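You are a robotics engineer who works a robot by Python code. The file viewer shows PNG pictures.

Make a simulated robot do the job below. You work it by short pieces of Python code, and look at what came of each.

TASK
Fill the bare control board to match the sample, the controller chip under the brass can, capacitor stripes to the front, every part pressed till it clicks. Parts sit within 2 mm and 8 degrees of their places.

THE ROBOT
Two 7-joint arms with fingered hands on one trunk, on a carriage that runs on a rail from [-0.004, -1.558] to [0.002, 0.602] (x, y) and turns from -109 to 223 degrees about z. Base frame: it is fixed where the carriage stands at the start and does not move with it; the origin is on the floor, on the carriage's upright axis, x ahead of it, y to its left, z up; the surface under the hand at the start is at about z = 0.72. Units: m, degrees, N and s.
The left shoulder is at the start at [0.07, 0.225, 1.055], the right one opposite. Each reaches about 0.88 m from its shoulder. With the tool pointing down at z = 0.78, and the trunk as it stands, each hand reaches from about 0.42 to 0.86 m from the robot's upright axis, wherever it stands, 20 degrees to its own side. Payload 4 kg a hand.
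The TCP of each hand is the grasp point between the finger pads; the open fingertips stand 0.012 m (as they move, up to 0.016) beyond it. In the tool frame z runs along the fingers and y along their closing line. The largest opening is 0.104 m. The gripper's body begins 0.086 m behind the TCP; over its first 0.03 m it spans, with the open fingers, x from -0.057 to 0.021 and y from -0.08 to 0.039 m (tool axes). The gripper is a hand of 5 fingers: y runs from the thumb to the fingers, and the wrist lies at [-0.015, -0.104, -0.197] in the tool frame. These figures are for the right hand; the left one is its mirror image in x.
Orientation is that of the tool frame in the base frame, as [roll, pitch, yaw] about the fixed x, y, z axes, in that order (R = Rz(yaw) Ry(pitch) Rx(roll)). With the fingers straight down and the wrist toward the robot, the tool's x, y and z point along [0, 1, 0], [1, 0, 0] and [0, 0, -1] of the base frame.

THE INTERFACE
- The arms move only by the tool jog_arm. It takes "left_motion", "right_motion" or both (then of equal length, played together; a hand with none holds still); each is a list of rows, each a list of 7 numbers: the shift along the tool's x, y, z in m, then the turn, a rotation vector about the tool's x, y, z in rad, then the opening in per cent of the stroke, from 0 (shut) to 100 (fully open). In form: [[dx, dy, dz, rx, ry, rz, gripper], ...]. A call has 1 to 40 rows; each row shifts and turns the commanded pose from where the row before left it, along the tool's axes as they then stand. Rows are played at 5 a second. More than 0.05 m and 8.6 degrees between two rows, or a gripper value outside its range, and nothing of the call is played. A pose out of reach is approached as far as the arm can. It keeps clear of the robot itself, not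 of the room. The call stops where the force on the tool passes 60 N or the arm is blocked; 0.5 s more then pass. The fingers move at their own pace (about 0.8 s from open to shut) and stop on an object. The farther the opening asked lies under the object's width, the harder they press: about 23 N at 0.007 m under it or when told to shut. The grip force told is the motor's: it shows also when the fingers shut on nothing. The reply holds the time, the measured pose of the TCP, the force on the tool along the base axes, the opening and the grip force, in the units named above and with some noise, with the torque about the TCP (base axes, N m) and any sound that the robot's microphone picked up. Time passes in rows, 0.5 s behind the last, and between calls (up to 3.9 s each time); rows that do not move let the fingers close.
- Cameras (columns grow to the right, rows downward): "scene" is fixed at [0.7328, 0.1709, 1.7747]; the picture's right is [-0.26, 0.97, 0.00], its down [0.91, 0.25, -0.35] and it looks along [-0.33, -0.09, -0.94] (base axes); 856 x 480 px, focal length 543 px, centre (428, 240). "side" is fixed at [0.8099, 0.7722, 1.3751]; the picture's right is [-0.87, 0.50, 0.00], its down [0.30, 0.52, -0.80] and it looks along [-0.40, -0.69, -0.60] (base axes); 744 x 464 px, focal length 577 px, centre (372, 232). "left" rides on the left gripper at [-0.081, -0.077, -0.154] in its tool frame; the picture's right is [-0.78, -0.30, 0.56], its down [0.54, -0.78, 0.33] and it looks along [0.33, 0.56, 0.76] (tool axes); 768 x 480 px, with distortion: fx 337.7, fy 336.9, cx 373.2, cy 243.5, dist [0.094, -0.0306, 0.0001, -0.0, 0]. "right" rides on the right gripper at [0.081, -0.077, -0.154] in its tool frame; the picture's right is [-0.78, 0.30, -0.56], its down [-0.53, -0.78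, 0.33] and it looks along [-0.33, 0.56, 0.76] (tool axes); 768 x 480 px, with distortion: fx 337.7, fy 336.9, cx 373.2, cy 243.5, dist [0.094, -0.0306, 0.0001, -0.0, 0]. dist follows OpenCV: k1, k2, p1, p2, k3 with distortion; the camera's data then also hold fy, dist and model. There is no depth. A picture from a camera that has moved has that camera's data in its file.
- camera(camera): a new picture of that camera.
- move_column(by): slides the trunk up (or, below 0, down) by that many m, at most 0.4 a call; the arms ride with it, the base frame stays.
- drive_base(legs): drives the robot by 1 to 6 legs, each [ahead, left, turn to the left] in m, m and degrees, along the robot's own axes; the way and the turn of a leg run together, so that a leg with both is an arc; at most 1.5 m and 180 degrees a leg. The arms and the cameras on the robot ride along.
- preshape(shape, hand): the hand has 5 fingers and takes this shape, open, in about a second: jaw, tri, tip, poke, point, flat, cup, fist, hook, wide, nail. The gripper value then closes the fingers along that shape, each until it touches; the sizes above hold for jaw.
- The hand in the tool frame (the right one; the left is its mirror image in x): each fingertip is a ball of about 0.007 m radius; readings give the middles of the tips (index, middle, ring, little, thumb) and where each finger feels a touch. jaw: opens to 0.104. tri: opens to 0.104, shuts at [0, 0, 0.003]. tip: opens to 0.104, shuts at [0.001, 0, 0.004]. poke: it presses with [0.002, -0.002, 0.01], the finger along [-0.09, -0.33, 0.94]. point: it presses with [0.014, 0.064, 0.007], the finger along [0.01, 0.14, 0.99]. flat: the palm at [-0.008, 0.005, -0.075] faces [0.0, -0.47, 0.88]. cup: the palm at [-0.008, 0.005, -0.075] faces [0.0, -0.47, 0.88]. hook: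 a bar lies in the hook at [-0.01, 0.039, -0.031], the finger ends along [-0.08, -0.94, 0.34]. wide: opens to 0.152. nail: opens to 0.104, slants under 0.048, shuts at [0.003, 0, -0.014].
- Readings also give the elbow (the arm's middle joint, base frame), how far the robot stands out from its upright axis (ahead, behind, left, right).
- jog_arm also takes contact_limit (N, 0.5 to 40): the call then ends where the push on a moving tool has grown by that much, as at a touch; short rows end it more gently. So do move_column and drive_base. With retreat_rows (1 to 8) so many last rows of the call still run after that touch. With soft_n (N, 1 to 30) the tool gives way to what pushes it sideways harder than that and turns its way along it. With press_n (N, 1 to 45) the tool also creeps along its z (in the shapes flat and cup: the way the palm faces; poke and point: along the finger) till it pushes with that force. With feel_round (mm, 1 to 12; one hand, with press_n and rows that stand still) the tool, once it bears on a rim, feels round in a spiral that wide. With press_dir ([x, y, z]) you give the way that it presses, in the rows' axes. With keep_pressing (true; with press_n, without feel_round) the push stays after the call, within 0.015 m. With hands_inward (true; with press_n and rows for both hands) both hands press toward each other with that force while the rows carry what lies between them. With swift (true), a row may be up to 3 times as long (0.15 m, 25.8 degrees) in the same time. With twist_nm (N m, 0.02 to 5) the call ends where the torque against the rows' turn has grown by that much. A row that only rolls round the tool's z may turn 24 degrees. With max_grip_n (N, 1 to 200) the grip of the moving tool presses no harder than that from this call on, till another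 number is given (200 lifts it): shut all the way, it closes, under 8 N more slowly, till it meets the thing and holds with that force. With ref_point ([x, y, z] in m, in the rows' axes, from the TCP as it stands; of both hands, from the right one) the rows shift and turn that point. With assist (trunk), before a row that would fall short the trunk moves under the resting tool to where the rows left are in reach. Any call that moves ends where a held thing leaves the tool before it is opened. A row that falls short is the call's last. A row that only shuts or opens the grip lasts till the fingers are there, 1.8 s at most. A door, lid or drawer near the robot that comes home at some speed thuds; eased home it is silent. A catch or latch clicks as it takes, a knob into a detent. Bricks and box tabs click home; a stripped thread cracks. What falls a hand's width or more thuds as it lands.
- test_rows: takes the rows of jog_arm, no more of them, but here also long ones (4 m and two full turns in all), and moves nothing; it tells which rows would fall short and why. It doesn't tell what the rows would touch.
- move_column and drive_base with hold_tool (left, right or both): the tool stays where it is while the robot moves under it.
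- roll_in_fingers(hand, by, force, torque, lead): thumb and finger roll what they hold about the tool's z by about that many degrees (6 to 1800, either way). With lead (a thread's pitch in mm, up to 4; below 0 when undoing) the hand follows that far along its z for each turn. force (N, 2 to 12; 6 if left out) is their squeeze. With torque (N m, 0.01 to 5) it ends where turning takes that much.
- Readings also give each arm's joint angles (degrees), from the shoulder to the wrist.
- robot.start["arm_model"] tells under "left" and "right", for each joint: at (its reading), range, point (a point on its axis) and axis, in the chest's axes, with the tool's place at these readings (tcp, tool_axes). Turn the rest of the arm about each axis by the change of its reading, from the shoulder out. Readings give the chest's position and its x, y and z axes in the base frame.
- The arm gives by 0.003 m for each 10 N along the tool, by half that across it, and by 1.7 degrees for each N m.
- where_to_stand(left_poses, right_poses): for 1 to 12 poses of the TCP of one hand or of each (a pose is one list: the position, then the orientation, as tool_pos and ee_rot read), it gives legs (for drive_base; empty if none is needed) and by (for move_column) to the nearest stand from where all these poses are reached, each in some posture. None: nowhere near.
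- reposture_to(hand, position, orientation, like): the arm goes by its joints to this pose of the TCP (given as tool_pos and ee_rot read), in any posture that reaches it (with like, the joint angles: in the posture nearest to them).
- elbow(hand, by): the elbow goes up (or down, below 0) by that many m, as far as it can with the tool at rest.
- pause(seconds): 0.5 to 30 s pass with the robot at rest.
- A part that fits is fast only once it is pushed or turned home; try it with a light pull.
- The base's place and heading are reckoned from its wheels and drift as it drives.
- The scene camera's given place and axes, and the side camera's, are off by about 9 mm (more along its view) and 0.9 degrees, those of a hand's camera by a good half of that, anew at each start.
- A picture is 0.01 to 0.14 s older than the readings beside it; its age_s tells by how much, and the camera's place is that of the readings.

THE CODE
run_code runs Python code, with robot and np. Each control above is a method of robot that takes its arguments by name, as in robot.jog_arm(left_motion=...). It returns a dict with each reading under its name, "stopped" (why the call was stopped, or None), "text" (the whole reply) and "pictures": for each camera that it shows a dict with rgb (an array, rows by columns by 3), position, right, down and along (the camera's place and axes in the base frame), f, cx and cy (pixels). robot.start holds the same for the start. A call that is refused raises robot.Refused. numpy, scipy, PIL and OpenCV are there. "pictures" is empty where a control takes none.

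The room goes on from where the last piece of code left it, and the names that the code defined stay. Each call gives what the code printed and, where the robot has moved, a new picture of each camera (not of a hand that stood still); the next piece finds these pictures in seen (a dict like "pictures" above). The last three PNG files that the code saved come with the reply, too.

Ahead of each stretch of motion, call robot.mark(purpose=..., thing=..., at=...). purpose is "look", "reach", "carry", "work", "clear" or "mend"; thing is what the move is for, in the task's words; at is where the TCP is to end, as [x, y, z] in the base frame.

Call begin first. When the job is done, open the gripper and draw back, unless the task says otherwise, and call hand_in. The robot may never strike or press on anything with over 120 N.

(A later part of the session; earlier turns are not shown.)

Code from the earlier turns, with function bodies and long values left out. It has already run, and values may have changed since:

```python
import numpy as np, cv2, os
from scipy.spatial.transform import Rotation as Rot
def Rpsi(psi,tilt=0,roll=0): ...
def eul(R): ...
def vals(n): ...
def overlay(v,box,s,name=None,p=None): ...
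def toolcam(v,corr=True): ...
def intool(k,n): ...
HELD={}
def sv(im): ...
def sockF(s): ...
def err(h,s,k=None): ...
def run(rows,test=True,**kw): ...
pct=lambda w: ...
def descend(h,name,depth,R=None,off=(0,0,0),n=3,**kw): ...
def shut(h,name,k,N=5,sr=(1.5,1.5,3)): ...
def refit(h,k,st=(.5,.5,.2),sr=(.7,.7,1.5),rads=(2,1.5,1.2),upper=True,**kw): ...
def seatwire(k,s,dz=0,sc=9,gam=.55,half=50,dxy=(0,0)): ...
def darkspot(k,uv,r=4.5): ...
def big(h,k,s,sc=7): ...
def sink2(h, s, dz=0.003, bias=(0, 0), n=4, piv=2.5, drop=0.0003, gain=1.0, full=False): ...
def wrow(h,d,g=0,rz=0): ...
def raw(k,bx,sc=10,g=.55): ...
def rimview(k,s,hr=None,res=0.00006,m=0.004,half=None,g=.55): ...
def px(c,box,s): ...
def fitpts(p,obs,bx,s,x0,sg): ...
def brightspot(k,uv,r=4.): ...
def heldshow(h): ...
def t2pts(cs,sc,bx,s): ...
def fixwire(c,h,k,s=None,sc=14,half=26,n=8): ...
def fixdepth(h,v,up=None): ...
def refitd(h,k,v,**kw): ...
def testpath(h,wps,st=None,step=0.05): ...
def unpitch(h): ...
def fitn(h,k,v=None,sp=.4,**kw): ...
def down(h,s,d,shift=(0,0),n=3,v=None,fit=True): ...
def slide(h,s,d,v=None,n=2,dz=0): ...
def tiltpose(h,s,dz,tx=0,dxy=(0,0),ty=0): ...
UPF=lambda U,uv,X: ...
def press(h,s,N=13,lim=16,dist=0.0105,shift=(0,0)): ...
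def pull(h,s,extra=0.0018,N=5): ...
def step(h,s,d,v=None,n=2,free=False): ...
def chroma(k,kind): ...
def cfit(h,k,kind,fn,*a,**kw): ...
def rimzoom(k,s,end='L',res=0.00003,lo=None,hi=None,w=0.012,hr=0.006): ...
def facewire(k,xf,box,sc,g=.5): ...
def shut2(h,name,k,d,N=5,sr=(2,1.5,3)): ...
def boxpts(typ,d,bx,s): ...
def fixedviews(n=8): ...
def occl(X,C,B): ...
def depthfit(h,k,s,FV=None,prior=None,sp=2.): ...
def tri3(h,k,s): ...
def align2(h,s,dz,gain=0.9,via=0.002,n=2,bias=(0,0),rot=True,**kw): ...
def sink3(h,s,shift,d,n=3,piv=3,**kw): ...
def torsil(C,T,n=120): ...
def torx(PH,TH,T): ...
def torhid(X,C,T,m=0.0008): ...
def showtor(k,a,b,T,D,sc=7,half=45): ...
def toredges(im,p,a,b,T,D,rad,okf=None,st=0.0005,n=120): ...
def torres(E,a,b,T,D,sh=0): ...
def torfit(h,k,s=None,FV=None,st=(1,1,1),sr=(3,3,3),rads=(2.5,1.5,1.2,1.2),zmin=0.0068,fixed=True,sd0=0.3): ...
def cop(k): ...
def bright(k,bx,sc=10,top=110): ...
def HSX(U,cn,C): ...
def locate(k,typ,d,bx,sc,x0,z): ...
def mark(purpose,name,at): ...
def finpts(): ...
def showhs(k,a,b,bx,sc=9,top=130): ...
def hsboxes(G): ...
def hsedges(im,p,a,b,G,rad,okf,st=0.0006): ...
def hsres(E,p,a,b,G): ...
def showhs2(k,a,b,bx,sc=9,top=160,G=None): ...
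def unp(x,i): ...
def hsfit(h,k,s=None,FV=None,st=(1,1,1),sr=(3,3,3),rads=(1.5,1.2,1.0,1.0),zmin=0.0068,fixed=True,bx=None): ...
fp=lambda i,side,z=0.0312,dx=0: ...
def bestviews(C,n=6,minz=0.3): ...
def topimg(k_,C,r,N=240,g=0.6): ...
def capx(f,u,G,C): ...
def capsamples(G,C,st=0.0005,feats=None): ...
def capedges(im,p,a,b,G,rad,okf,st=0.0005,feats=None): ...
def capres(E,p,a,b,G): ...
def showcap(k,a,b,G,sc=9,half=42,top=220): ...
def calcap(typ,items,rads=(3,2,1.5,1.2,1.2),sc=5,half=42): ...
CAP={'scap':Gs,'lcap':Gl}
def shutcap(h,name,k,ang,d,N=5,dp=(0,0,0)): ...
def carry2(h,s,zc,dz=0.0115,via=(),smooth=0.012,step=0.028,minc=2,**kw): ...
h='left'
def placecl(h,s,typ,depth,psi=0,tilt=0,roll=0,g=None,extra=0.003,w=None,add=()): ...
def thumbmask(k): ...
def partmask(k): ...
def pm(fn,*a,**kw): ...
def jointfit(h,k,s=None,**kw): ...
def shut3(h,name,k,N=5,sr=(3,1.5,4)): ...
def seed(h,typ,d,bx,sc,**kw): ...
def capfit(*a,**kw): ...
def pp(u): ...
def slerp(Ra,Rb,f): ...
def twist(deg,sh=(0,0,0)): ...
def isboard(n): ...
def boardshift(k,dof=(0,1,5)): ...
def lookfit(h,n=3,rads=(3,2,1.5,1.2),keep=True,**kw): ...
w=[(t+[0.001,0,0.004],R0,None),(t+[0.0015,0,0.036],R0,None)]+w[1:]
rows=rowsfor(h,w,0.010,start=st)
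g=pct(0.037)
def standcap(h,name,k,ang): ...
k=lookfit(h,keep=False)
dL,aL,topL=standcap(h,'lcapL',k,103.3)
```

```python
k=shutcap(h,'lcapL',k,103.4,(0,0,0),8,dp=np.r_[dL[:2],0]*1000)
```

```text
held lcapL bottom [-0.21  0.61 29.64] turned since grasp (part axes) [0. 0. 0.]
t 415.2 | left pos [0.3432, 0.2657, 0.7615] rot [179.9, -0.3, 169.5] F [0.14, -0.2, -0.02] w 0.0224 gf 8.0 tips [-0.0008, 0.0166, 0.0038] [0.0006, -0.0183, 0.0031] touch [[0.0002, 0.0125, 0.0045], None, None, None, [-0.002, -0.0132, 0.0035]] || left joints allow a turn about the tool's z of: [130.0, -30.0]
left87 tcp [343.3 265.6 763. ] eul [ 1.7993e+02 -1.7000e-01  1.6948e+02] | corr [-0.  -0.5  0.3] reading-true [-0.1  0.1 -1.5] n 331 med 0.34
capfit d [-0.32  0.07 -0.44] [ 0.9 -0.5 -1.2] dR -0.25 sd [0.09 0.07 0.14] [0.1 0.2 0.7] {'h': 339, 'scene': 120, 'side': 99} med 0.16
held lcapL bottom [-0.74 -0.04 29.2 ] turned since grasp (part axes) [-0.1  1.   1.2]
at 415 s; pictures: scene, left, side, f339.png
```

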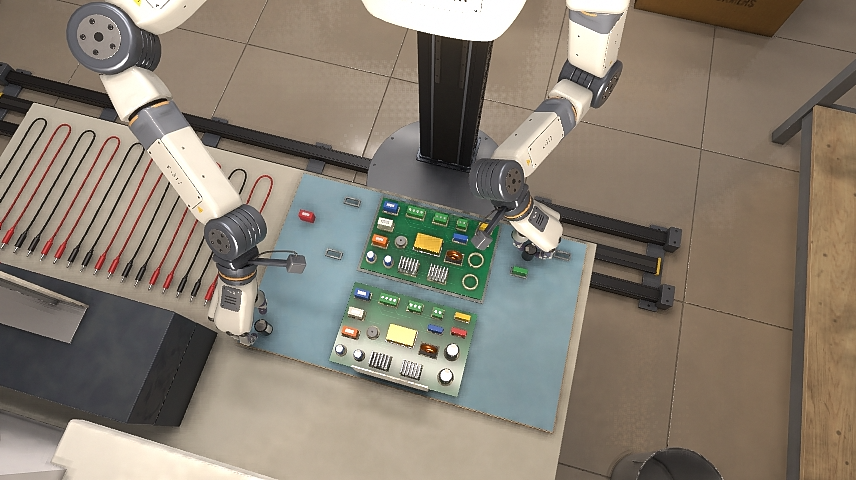

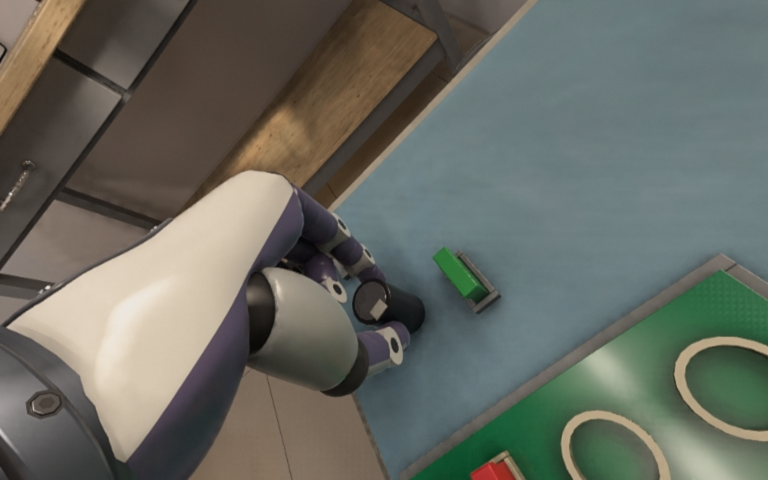

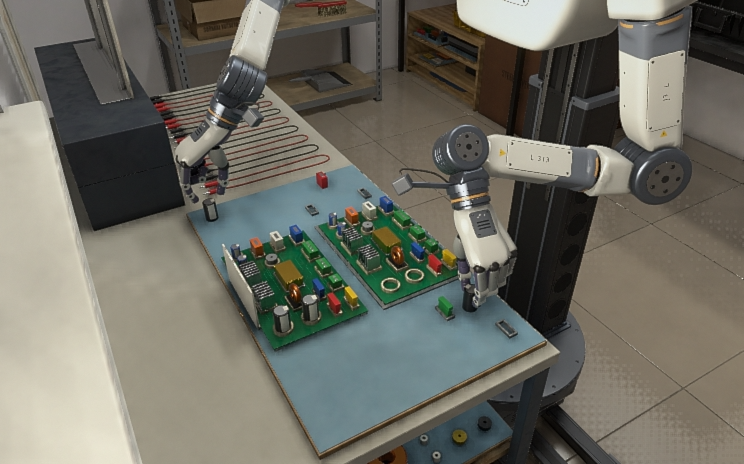

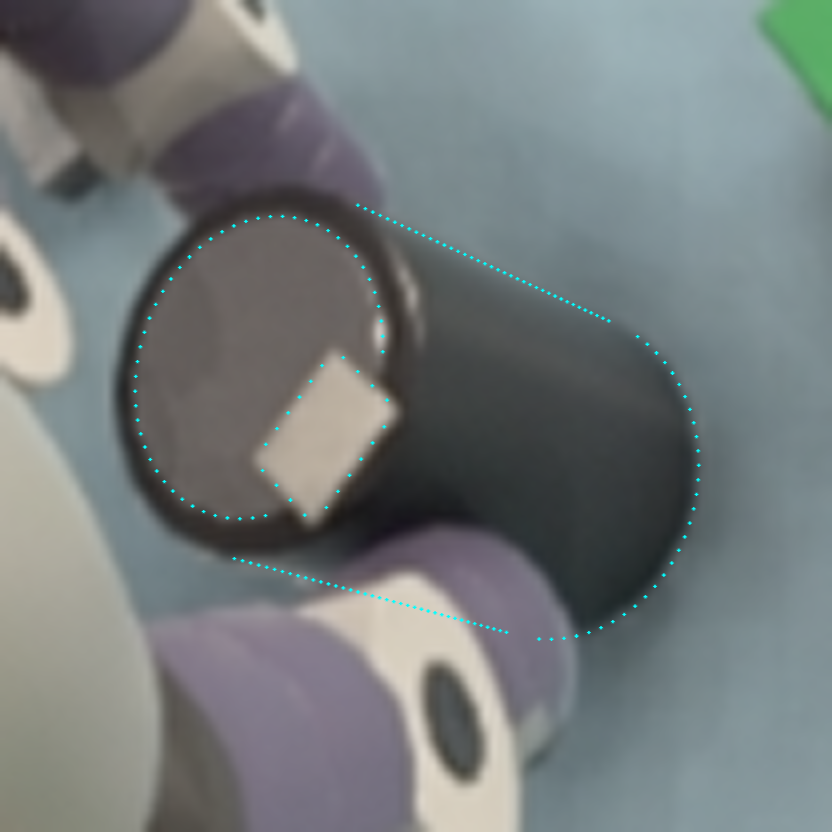

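```python
HELD[h]['flip']=-90.
k=carry2(h,'lcapA',0.80,dz=0.0135,step=0.024,st=(1,1,.5),sr=(3,3,4),zmin=0.008)
```

```text
clearance left [(11.2, 'B_tor.ring', (48, 1)), (14.9, 'P_greenf.top', (16, 33)), (15.4, 'B_red.top', (48, 6))]
end eul [179.1  -0.6  64.9]
t 420.7 | left pos [0.3859, 0.168, 0.7821] rot [179.2, -0.5, 65.4] F [0.2, -0.45, -0.44] w 0.0214 gf 7.9 tips [-0.0008, 0.0166, 0.0038] [0.0006, -0.0183, 0.0031] touch [[-0.0002, 0.0118, 0.0038], None, None, None, [0.0001, -0.0116, 0.0033]] || left joints allow a turn about the tool's z of: [260.0, -110.0]
left88 tcp [385.3 167.4 782.8] eul [179.16  -0.4   65.33] | corr [1.5 0.  0.4] reading-true [ 0.6  0.6 -0.7] n 2169 med 0.22
capfit d [0.1  0.13 0.01] [ 0.7 -0.5  1.1] dR -0.22 sd [0.1  0.09 0.19] [0.2 0.2 0.6] {'h': 325, 'scene': 0, 'side': 119} med 0.18
held lcapL bottom [-0.86 -0.22 29.19] turned since grasp (part axes) [-0.2  1.8  0. ]
>> lcapA: bottom - socket (mm) [ 0.02  0.46 12.93] rot [-0.3  1.  -0.6]
at 421 s; pictures: scene, left, side, f340.png, f341.png
```

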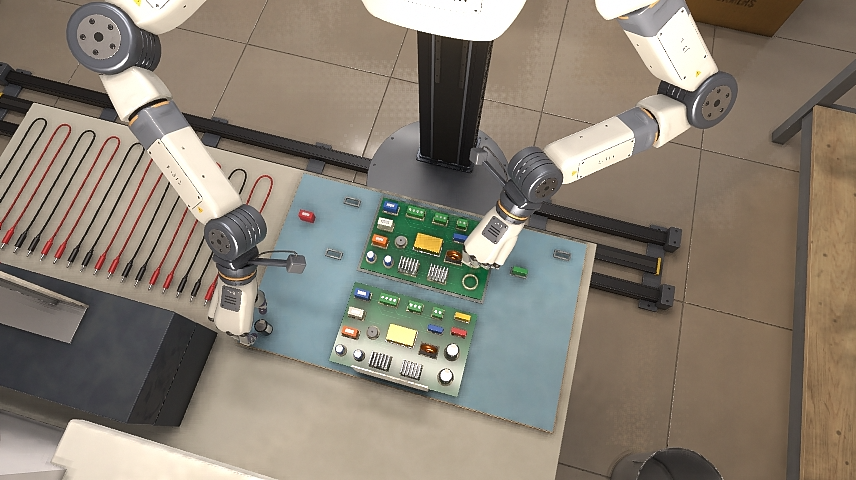

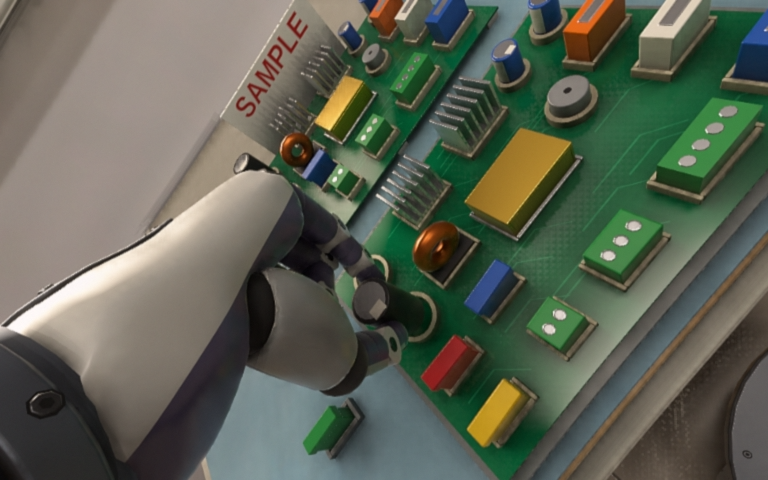

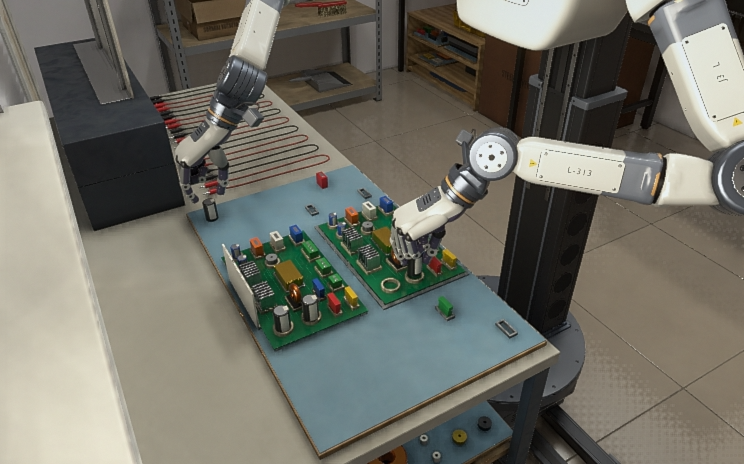

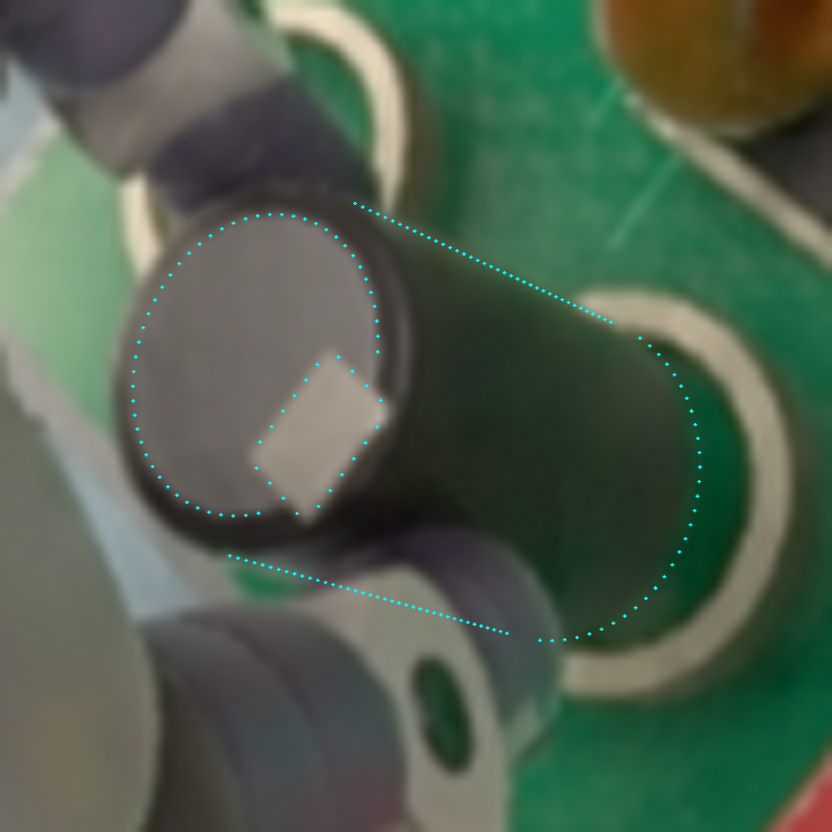

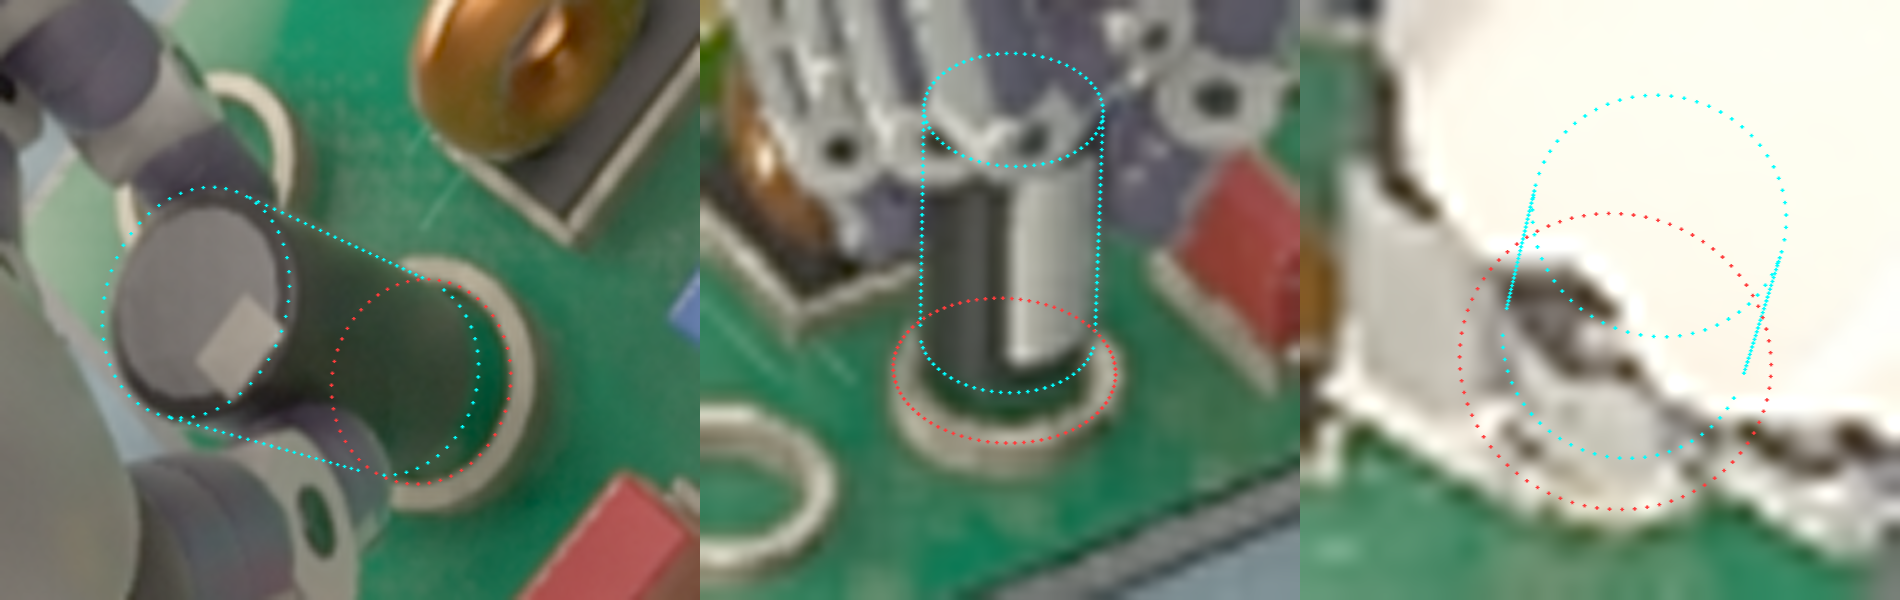

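```python
k=align2(h,'lcapA',0.0075,st=(.5,.5,.15),zmin=0.008,gain=1)
```

```text
t 421.6 | left pos [0.3852, 0.1667, 0.7768] rot [178.5, -1.2, 65.9] F [0.05, 0.01, -0.67] w 0.0214 gf 8.1 tips [-0.0008, 0.0166, 0.0038] [0.0006, -0.0183, 0.0031] touch [[-0.0005, 0.0112, 0.0039], None, None, None, [-0.0002, -0.0117, 0.0033]] || left joints allow a turn about the tool's z of: [260.0, -110.0]
left89 tcp [384.  167.3 777.9] eul [178.44  -1.06  65.85] | corr [-0.7 -0.5 -0.6] reading-true [ 1.2 -0.6 -1.1] n 2123 med 0.22
capfit d [-0.44 -0.25  0.11] [ 0.9 -1.7 -0.3] dR -0.3 sd [0.08 0.07 0.12] [0.2 0.2 0.6] {'h': 335, 'scene': 0, 'side': 121} med 0.28
held lcapL bottom [-2.07 -0.87 29.27] turned since grasp (part axes) [-1.5  3.3  0.3]
>> lcapA: bottom - socket (mm) [-1.89 -0.35  7.85] rot [-1.2  1.6  0.1]
at 422 s; pictures: scene, left, side, f342.png, f343.png
```

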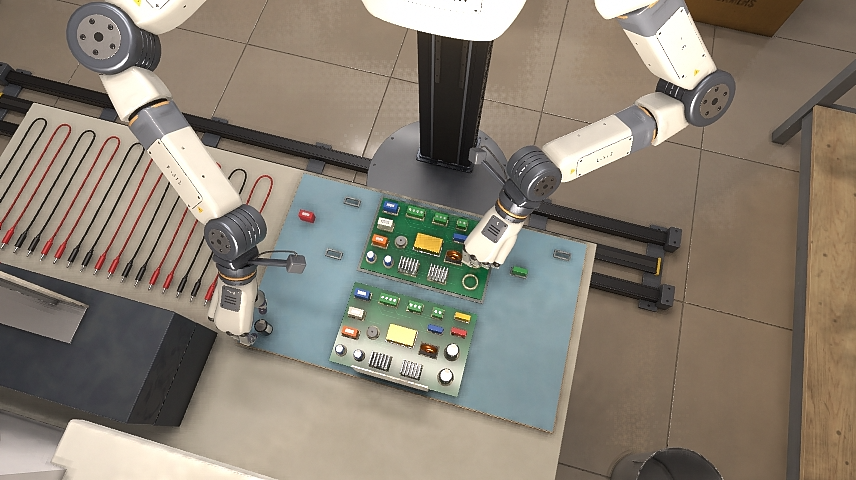

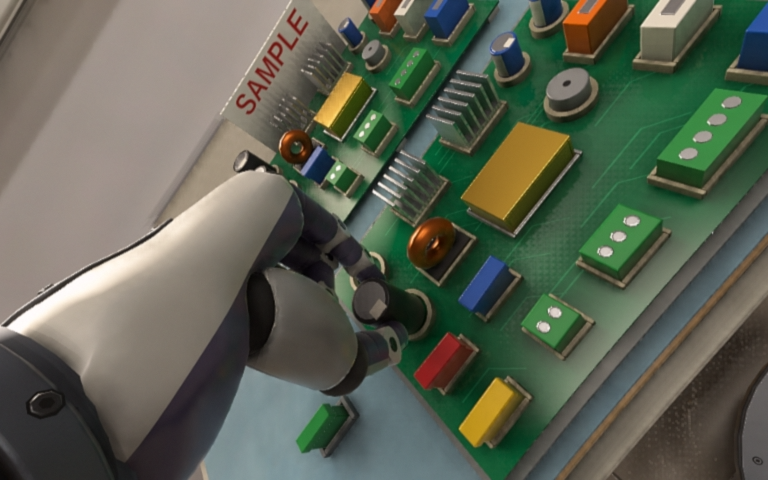

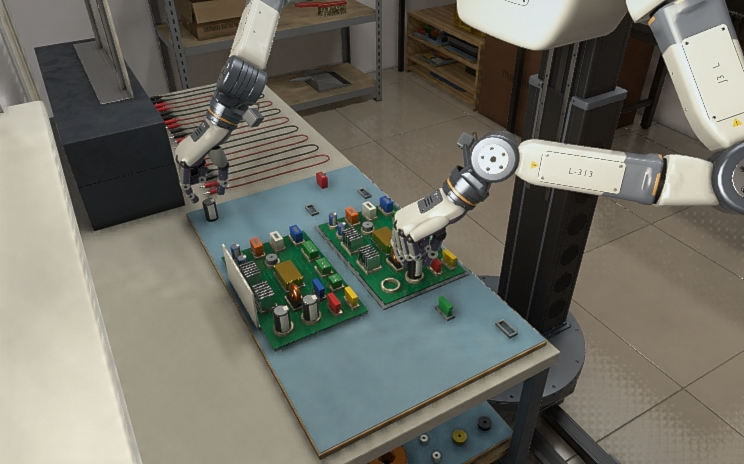

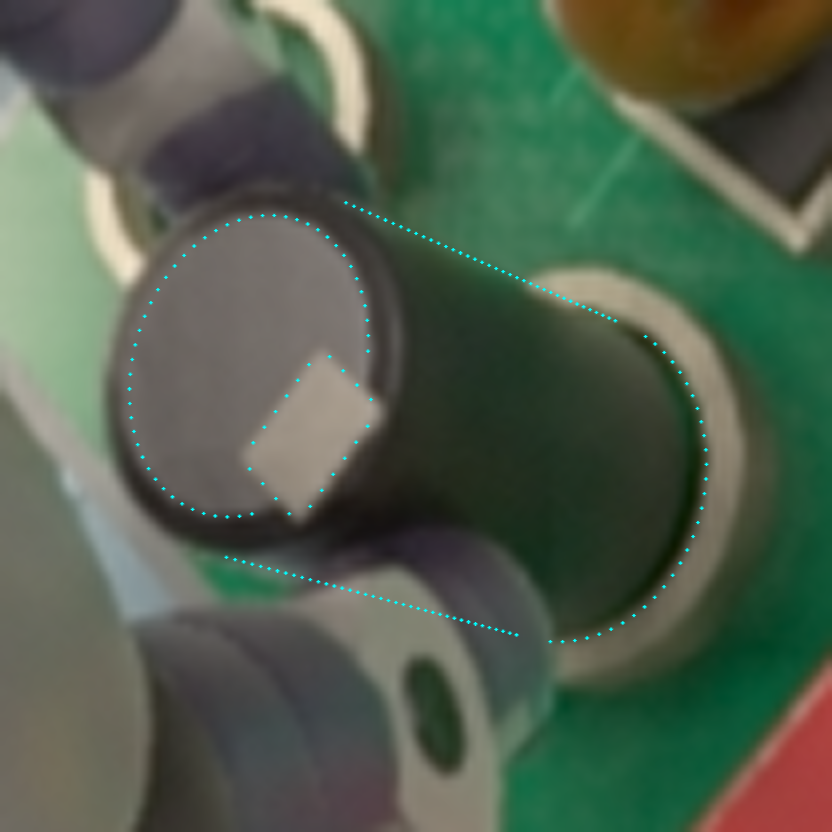

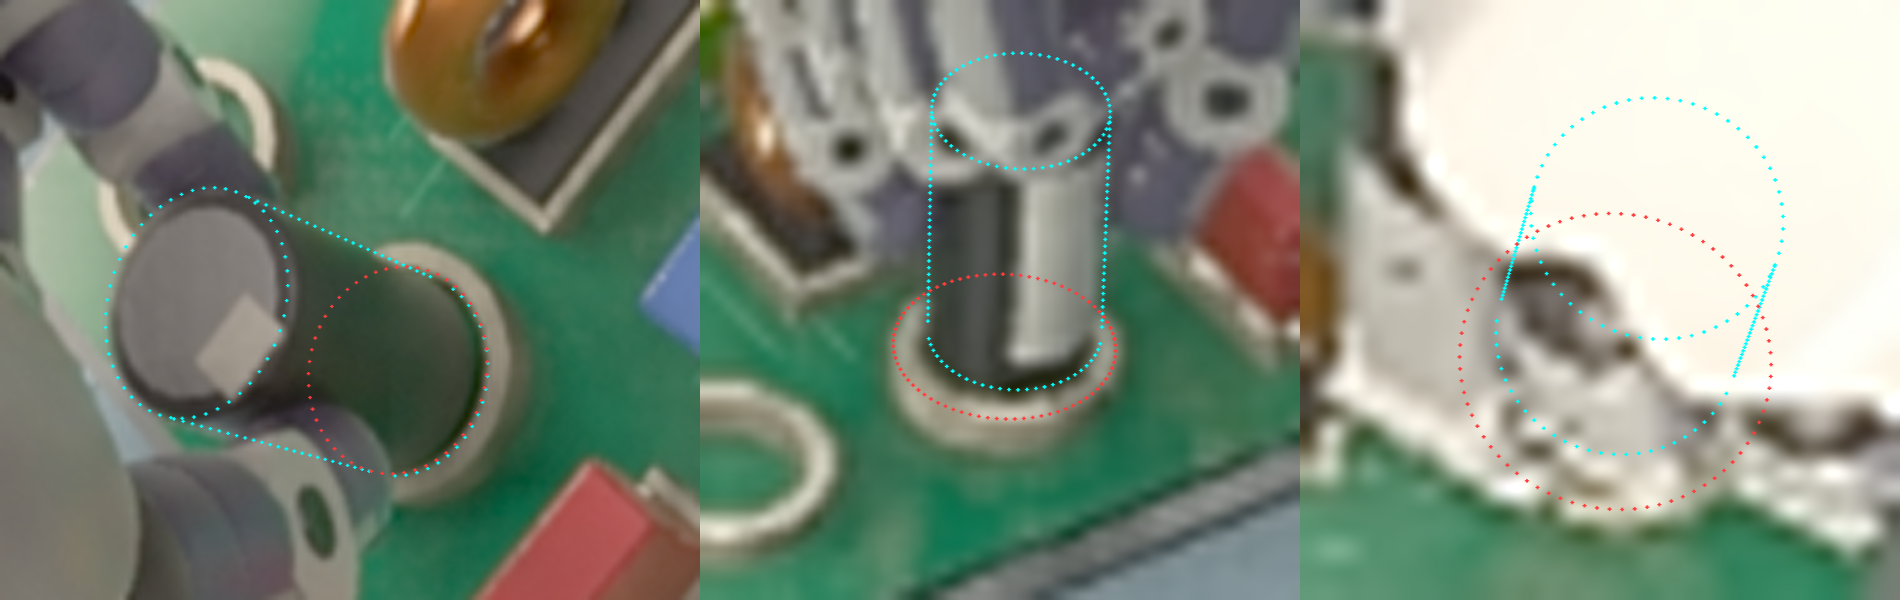

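```python
H=HELD[h]; piv=np.array([0,0,0.0035]); dR=Rot.from_rotvec(np.radians([0.9,-1.7,-0.3])).as_matrix()
H['p']=piv+dR.T@(H['p']-piv-np.array([-0.44,-0.25,0.11])/1000); H['R']=dR.T@H['R']; heldshow(h); err(h,'lcapA',k)
t,R=toolcam(k); sv(showcap(k,t+R@H['p'],R@H['R'],CAP['lcap'])); sv(tri3(h,k,'lcapA'))
```

```text
held lcapL bottom [-0.87 -0.22 29.2 ] turned since grasp (part axes) [-0.3  1.8  0. ]
>> lcapA: bottom - socket (mm) [-0.81  0.48  7.96] rot [-0.   0.  -0.2]
at 422 s; pictures: f344.png, f345.png
```

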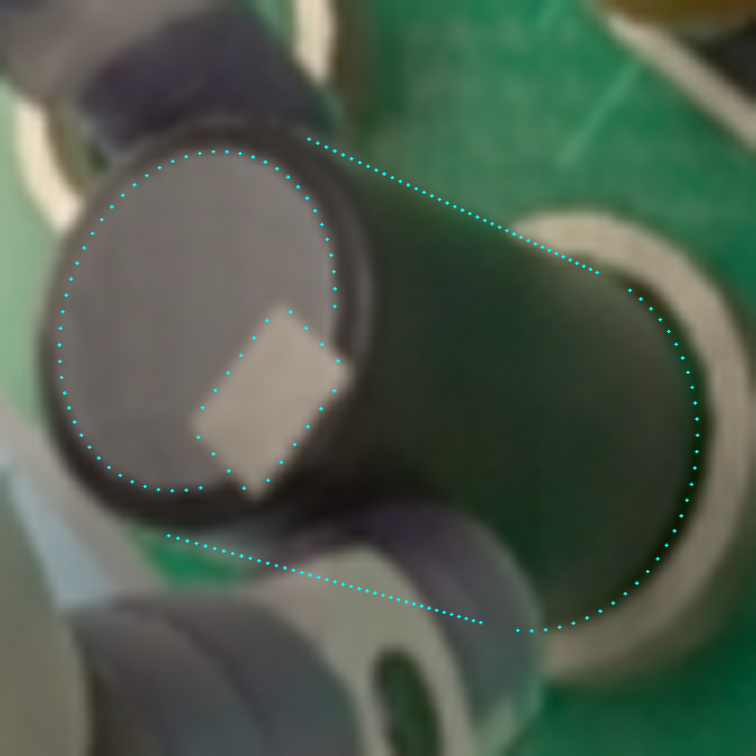

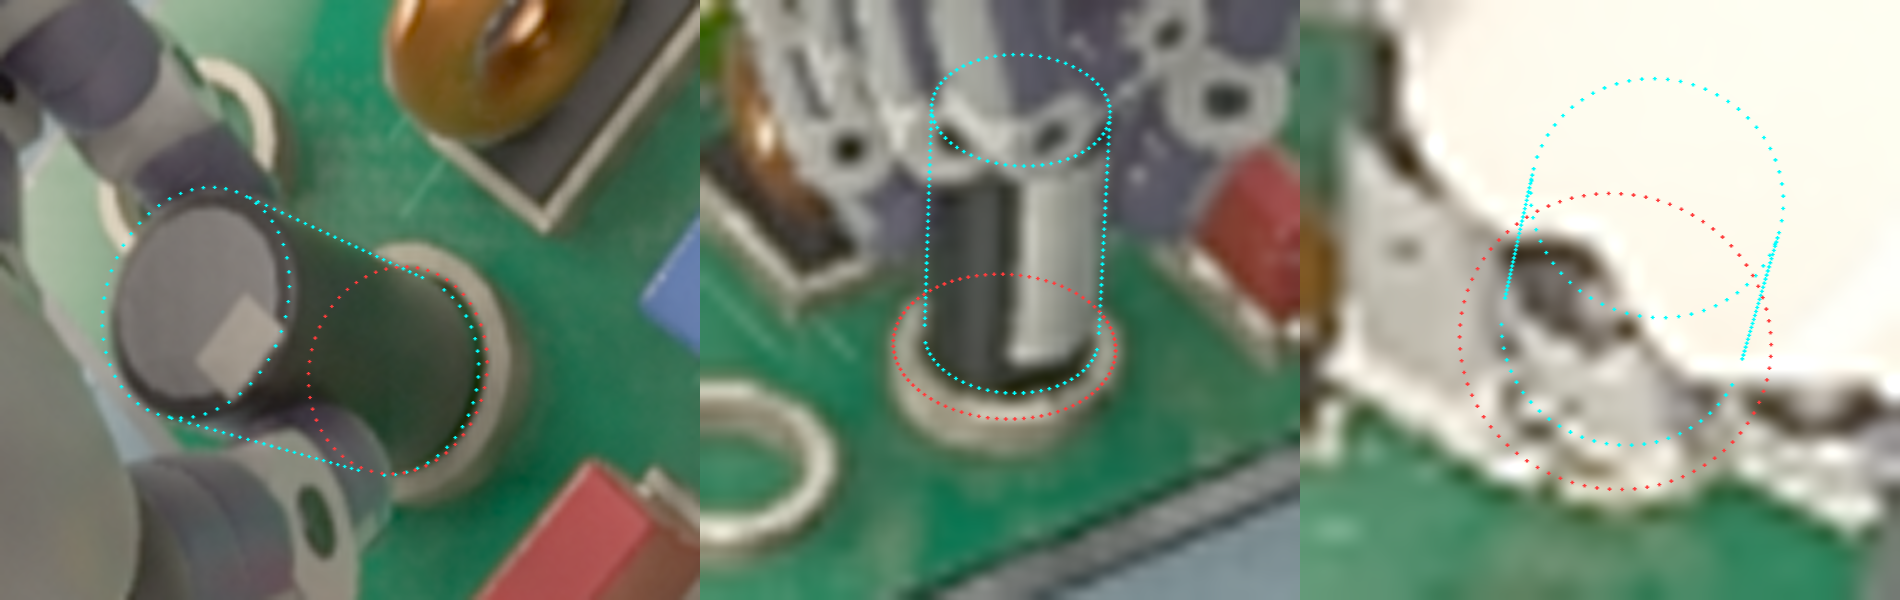

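```python
k=sink3(h,'lcapA',(0.8,-0.45),4.3,st=(.3,.3,.15),sr=(.5,.5,2),zmin=0.0095,rads=(1.5,1.2,1.2))
```

```text
t 423.1 | left pos [0.3855, 0.167, 0.7726] rot [178.5, -1.2, 65.8] F [-0.3, -0.21, -0.25] w 0.0214 gf 8.0 tips [-0.0008, 0.0166, 0.0038] [0.0006, -0.0183, 0.0031] touch [[-0.0001, 0.0118, 0.0037], None, None, None, [-0.0001, -0.0115, 0.0031]] || left joints allow a turn about the tool's z of: [260.0, -110.0]
left90 tcp [384.5 166.7 773.7] eul [178.42  -1.02  65.85] | corr [-0.2 -0.5  1.9] reading-true [ 1.   0.3 -1.1] n 2113 med 0.21
capfit d [ 0.07  0.12 -0.07] [-0.5  0.  -0.4] dR -0.21 sd [0.11 0.09 0.13] [0.3 0.3 0.5] {'h': 249, 'scene': 0, 'side': 75} med 0.12
held lcapL bottom [-0.79  0.14 29.13] turned since grasp (part axes) [-0.4  1.3  0.4]
>> lcapA: bottom - socket (mm) [ 0.09 -0.2   3.87] rot [-0.3 -0.4  0.2]
at 423 s; pictures: scene, left, side, f346.png, f347.png
```

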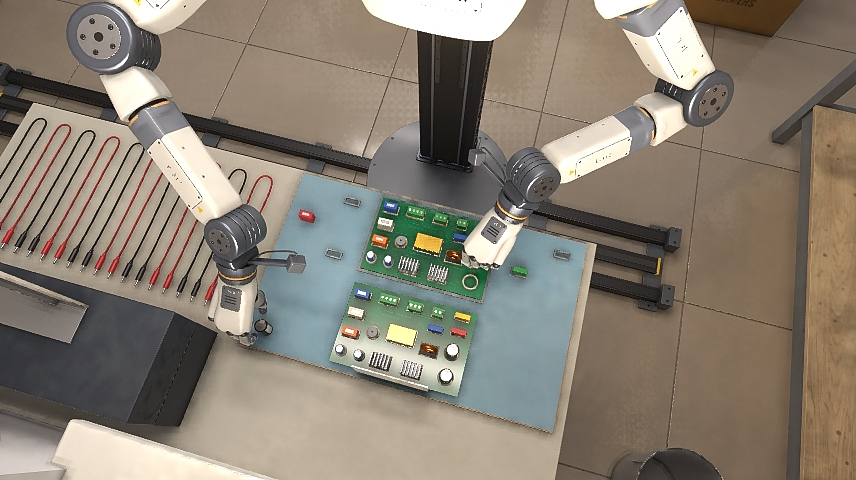

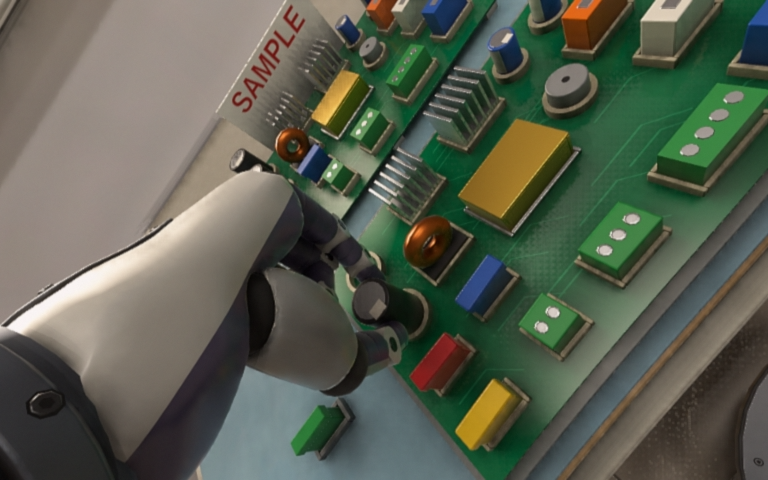

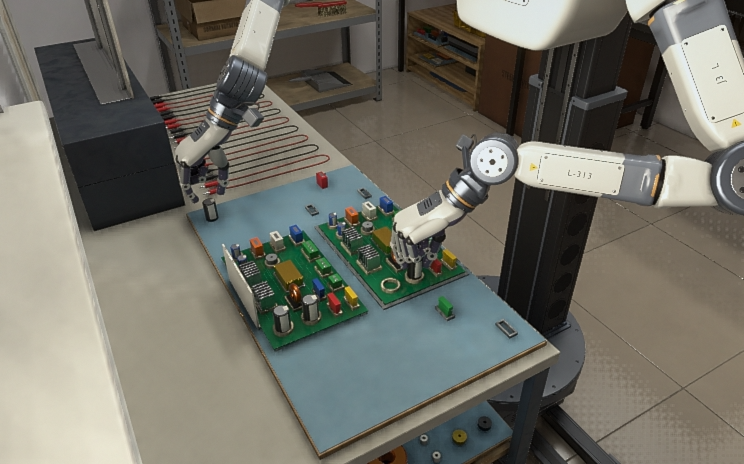

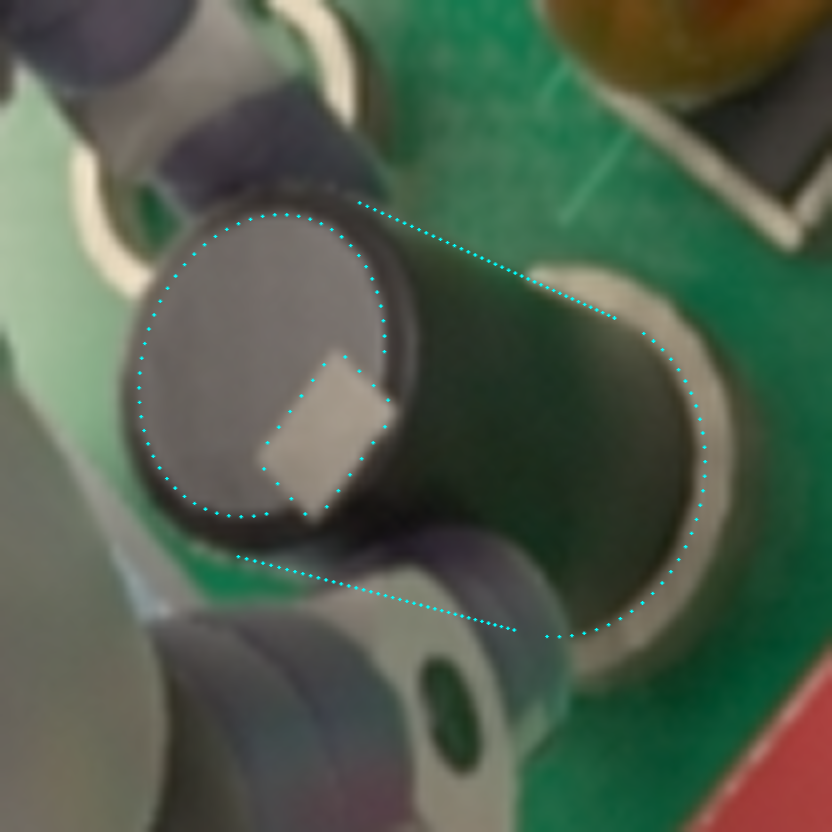

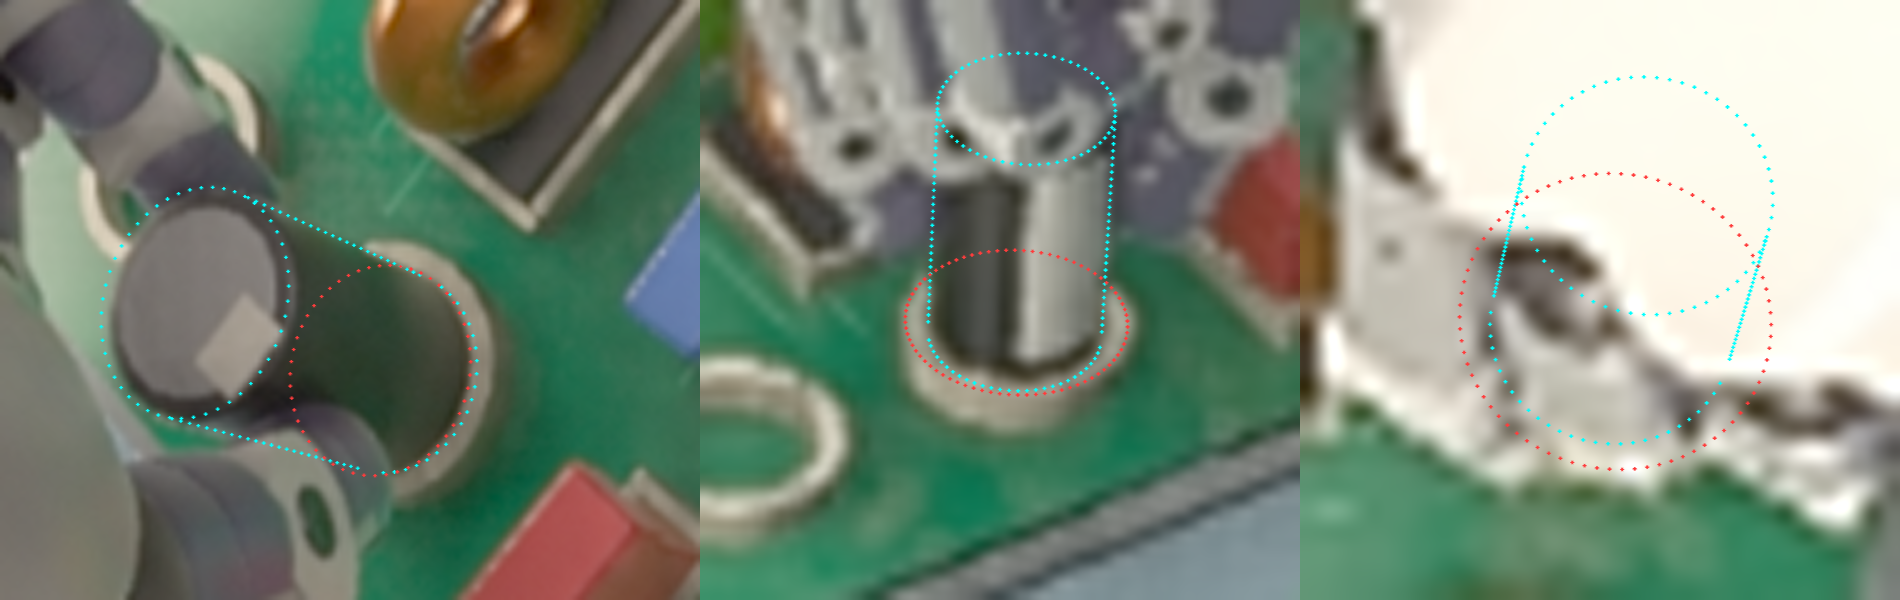

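```python
r=press(h,'lcapA',N=11,dist=0.0095,lim=14); print(r['stopped'])
```

```text
t 424.9 | left pos [0.3856, 0.1659, 0.7693] rot [178.1, -1.1, 65.8] F [-2.3, 1.2, 10.6] w 0.0194 gf 11.4 tips [-0.0003, 0.016, 0.0039] [0.0006, -0.0183, 0.0031] touch [[-0.0003, 0.0122, 0.0038], None, None, None, [0.0006, -0.0126, 0.003]] || left joints allow a turn about the tool's z of: [260.0, -100.0] || heard: snap
None
at 425 s; pictures: scene, left, side
```

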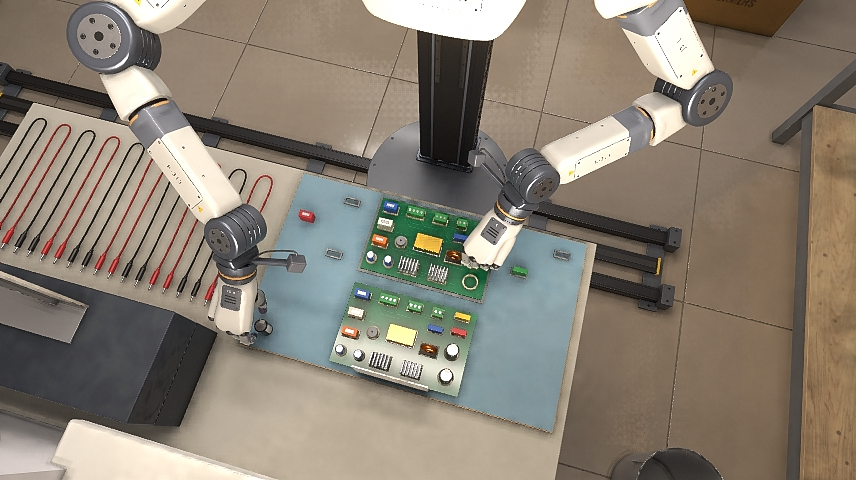

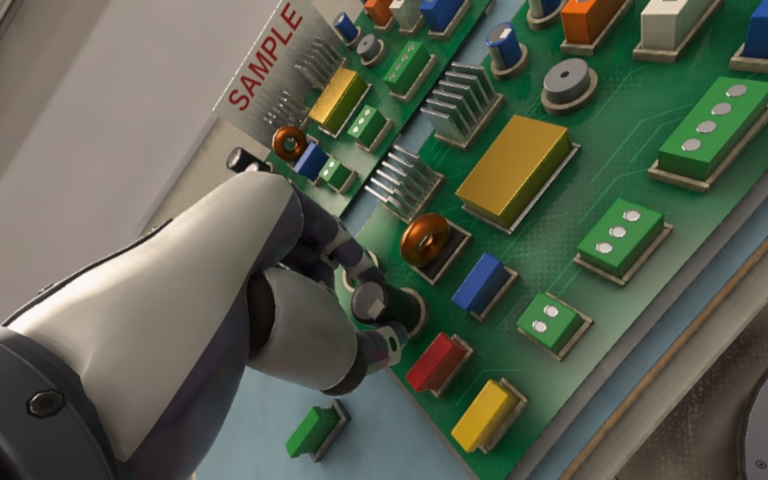

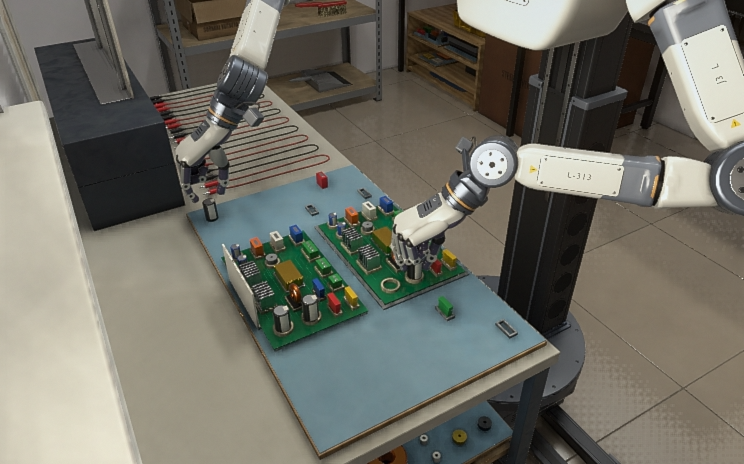

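```python
r=pull(h,'lcapA',extra=0.0018,N=8)
k=lookfit(h,keep=False); H=HELD[h]; t,R=toolcam(k); H['p']=R.T@(sockF('lcapA')[:3]-t); H['R']=R.T@np.eye(3)
jointfit(h,k,'lcapA',st=(.4,.4,.7),sr=(1,1,8),zmin=0.009,rads=(2.5,1.5,1.2,1.2))
```

```text
t 426.0 | left pos [0.3851, 0.1671, 0.7704] rot [178.4, -1.1, 66.0] F [-0.31, -1.2, -1.74] w 0.0202 gf 8.4 tips [-0.0018, 0.0173, 0.0042] [0.0006, -0.0183, 0.0031] touch [[-0.0006, 0.0118, 0.004], None, None, None, [-0.0004, -0.0132, 0.003]] || left joints allow a turn about the tool's z of: [260.0, -110.0]
left91 tcp [384.8 167.1 770.8] eul [178.44  -1.04  65.88] | corr [ 0.3 -0.6  0.5] reading-true [ 0.3  0.  -0.4] n 2042 med 0.21
capfit d [ 0.04  0.11 -0.75] [-0.2 -0.3 -0.7] dR -0.27 sd [0.16 0.14 0.26] [0.3 0.3 0.6] {'h': 256, 'scene': 0, 'side': 62} med 0.12
held lcapL bottom [-1.27  0.09 29.38] turned since grasp (part axes) [-0.6  1.6  0.9]
>> lcapA: bottom - socket (mm) [ 0.14 -0.2   0.76] rot [-0.4 -0.1  0.7]
at 426 s; pictures: scene, side, f348.png
```

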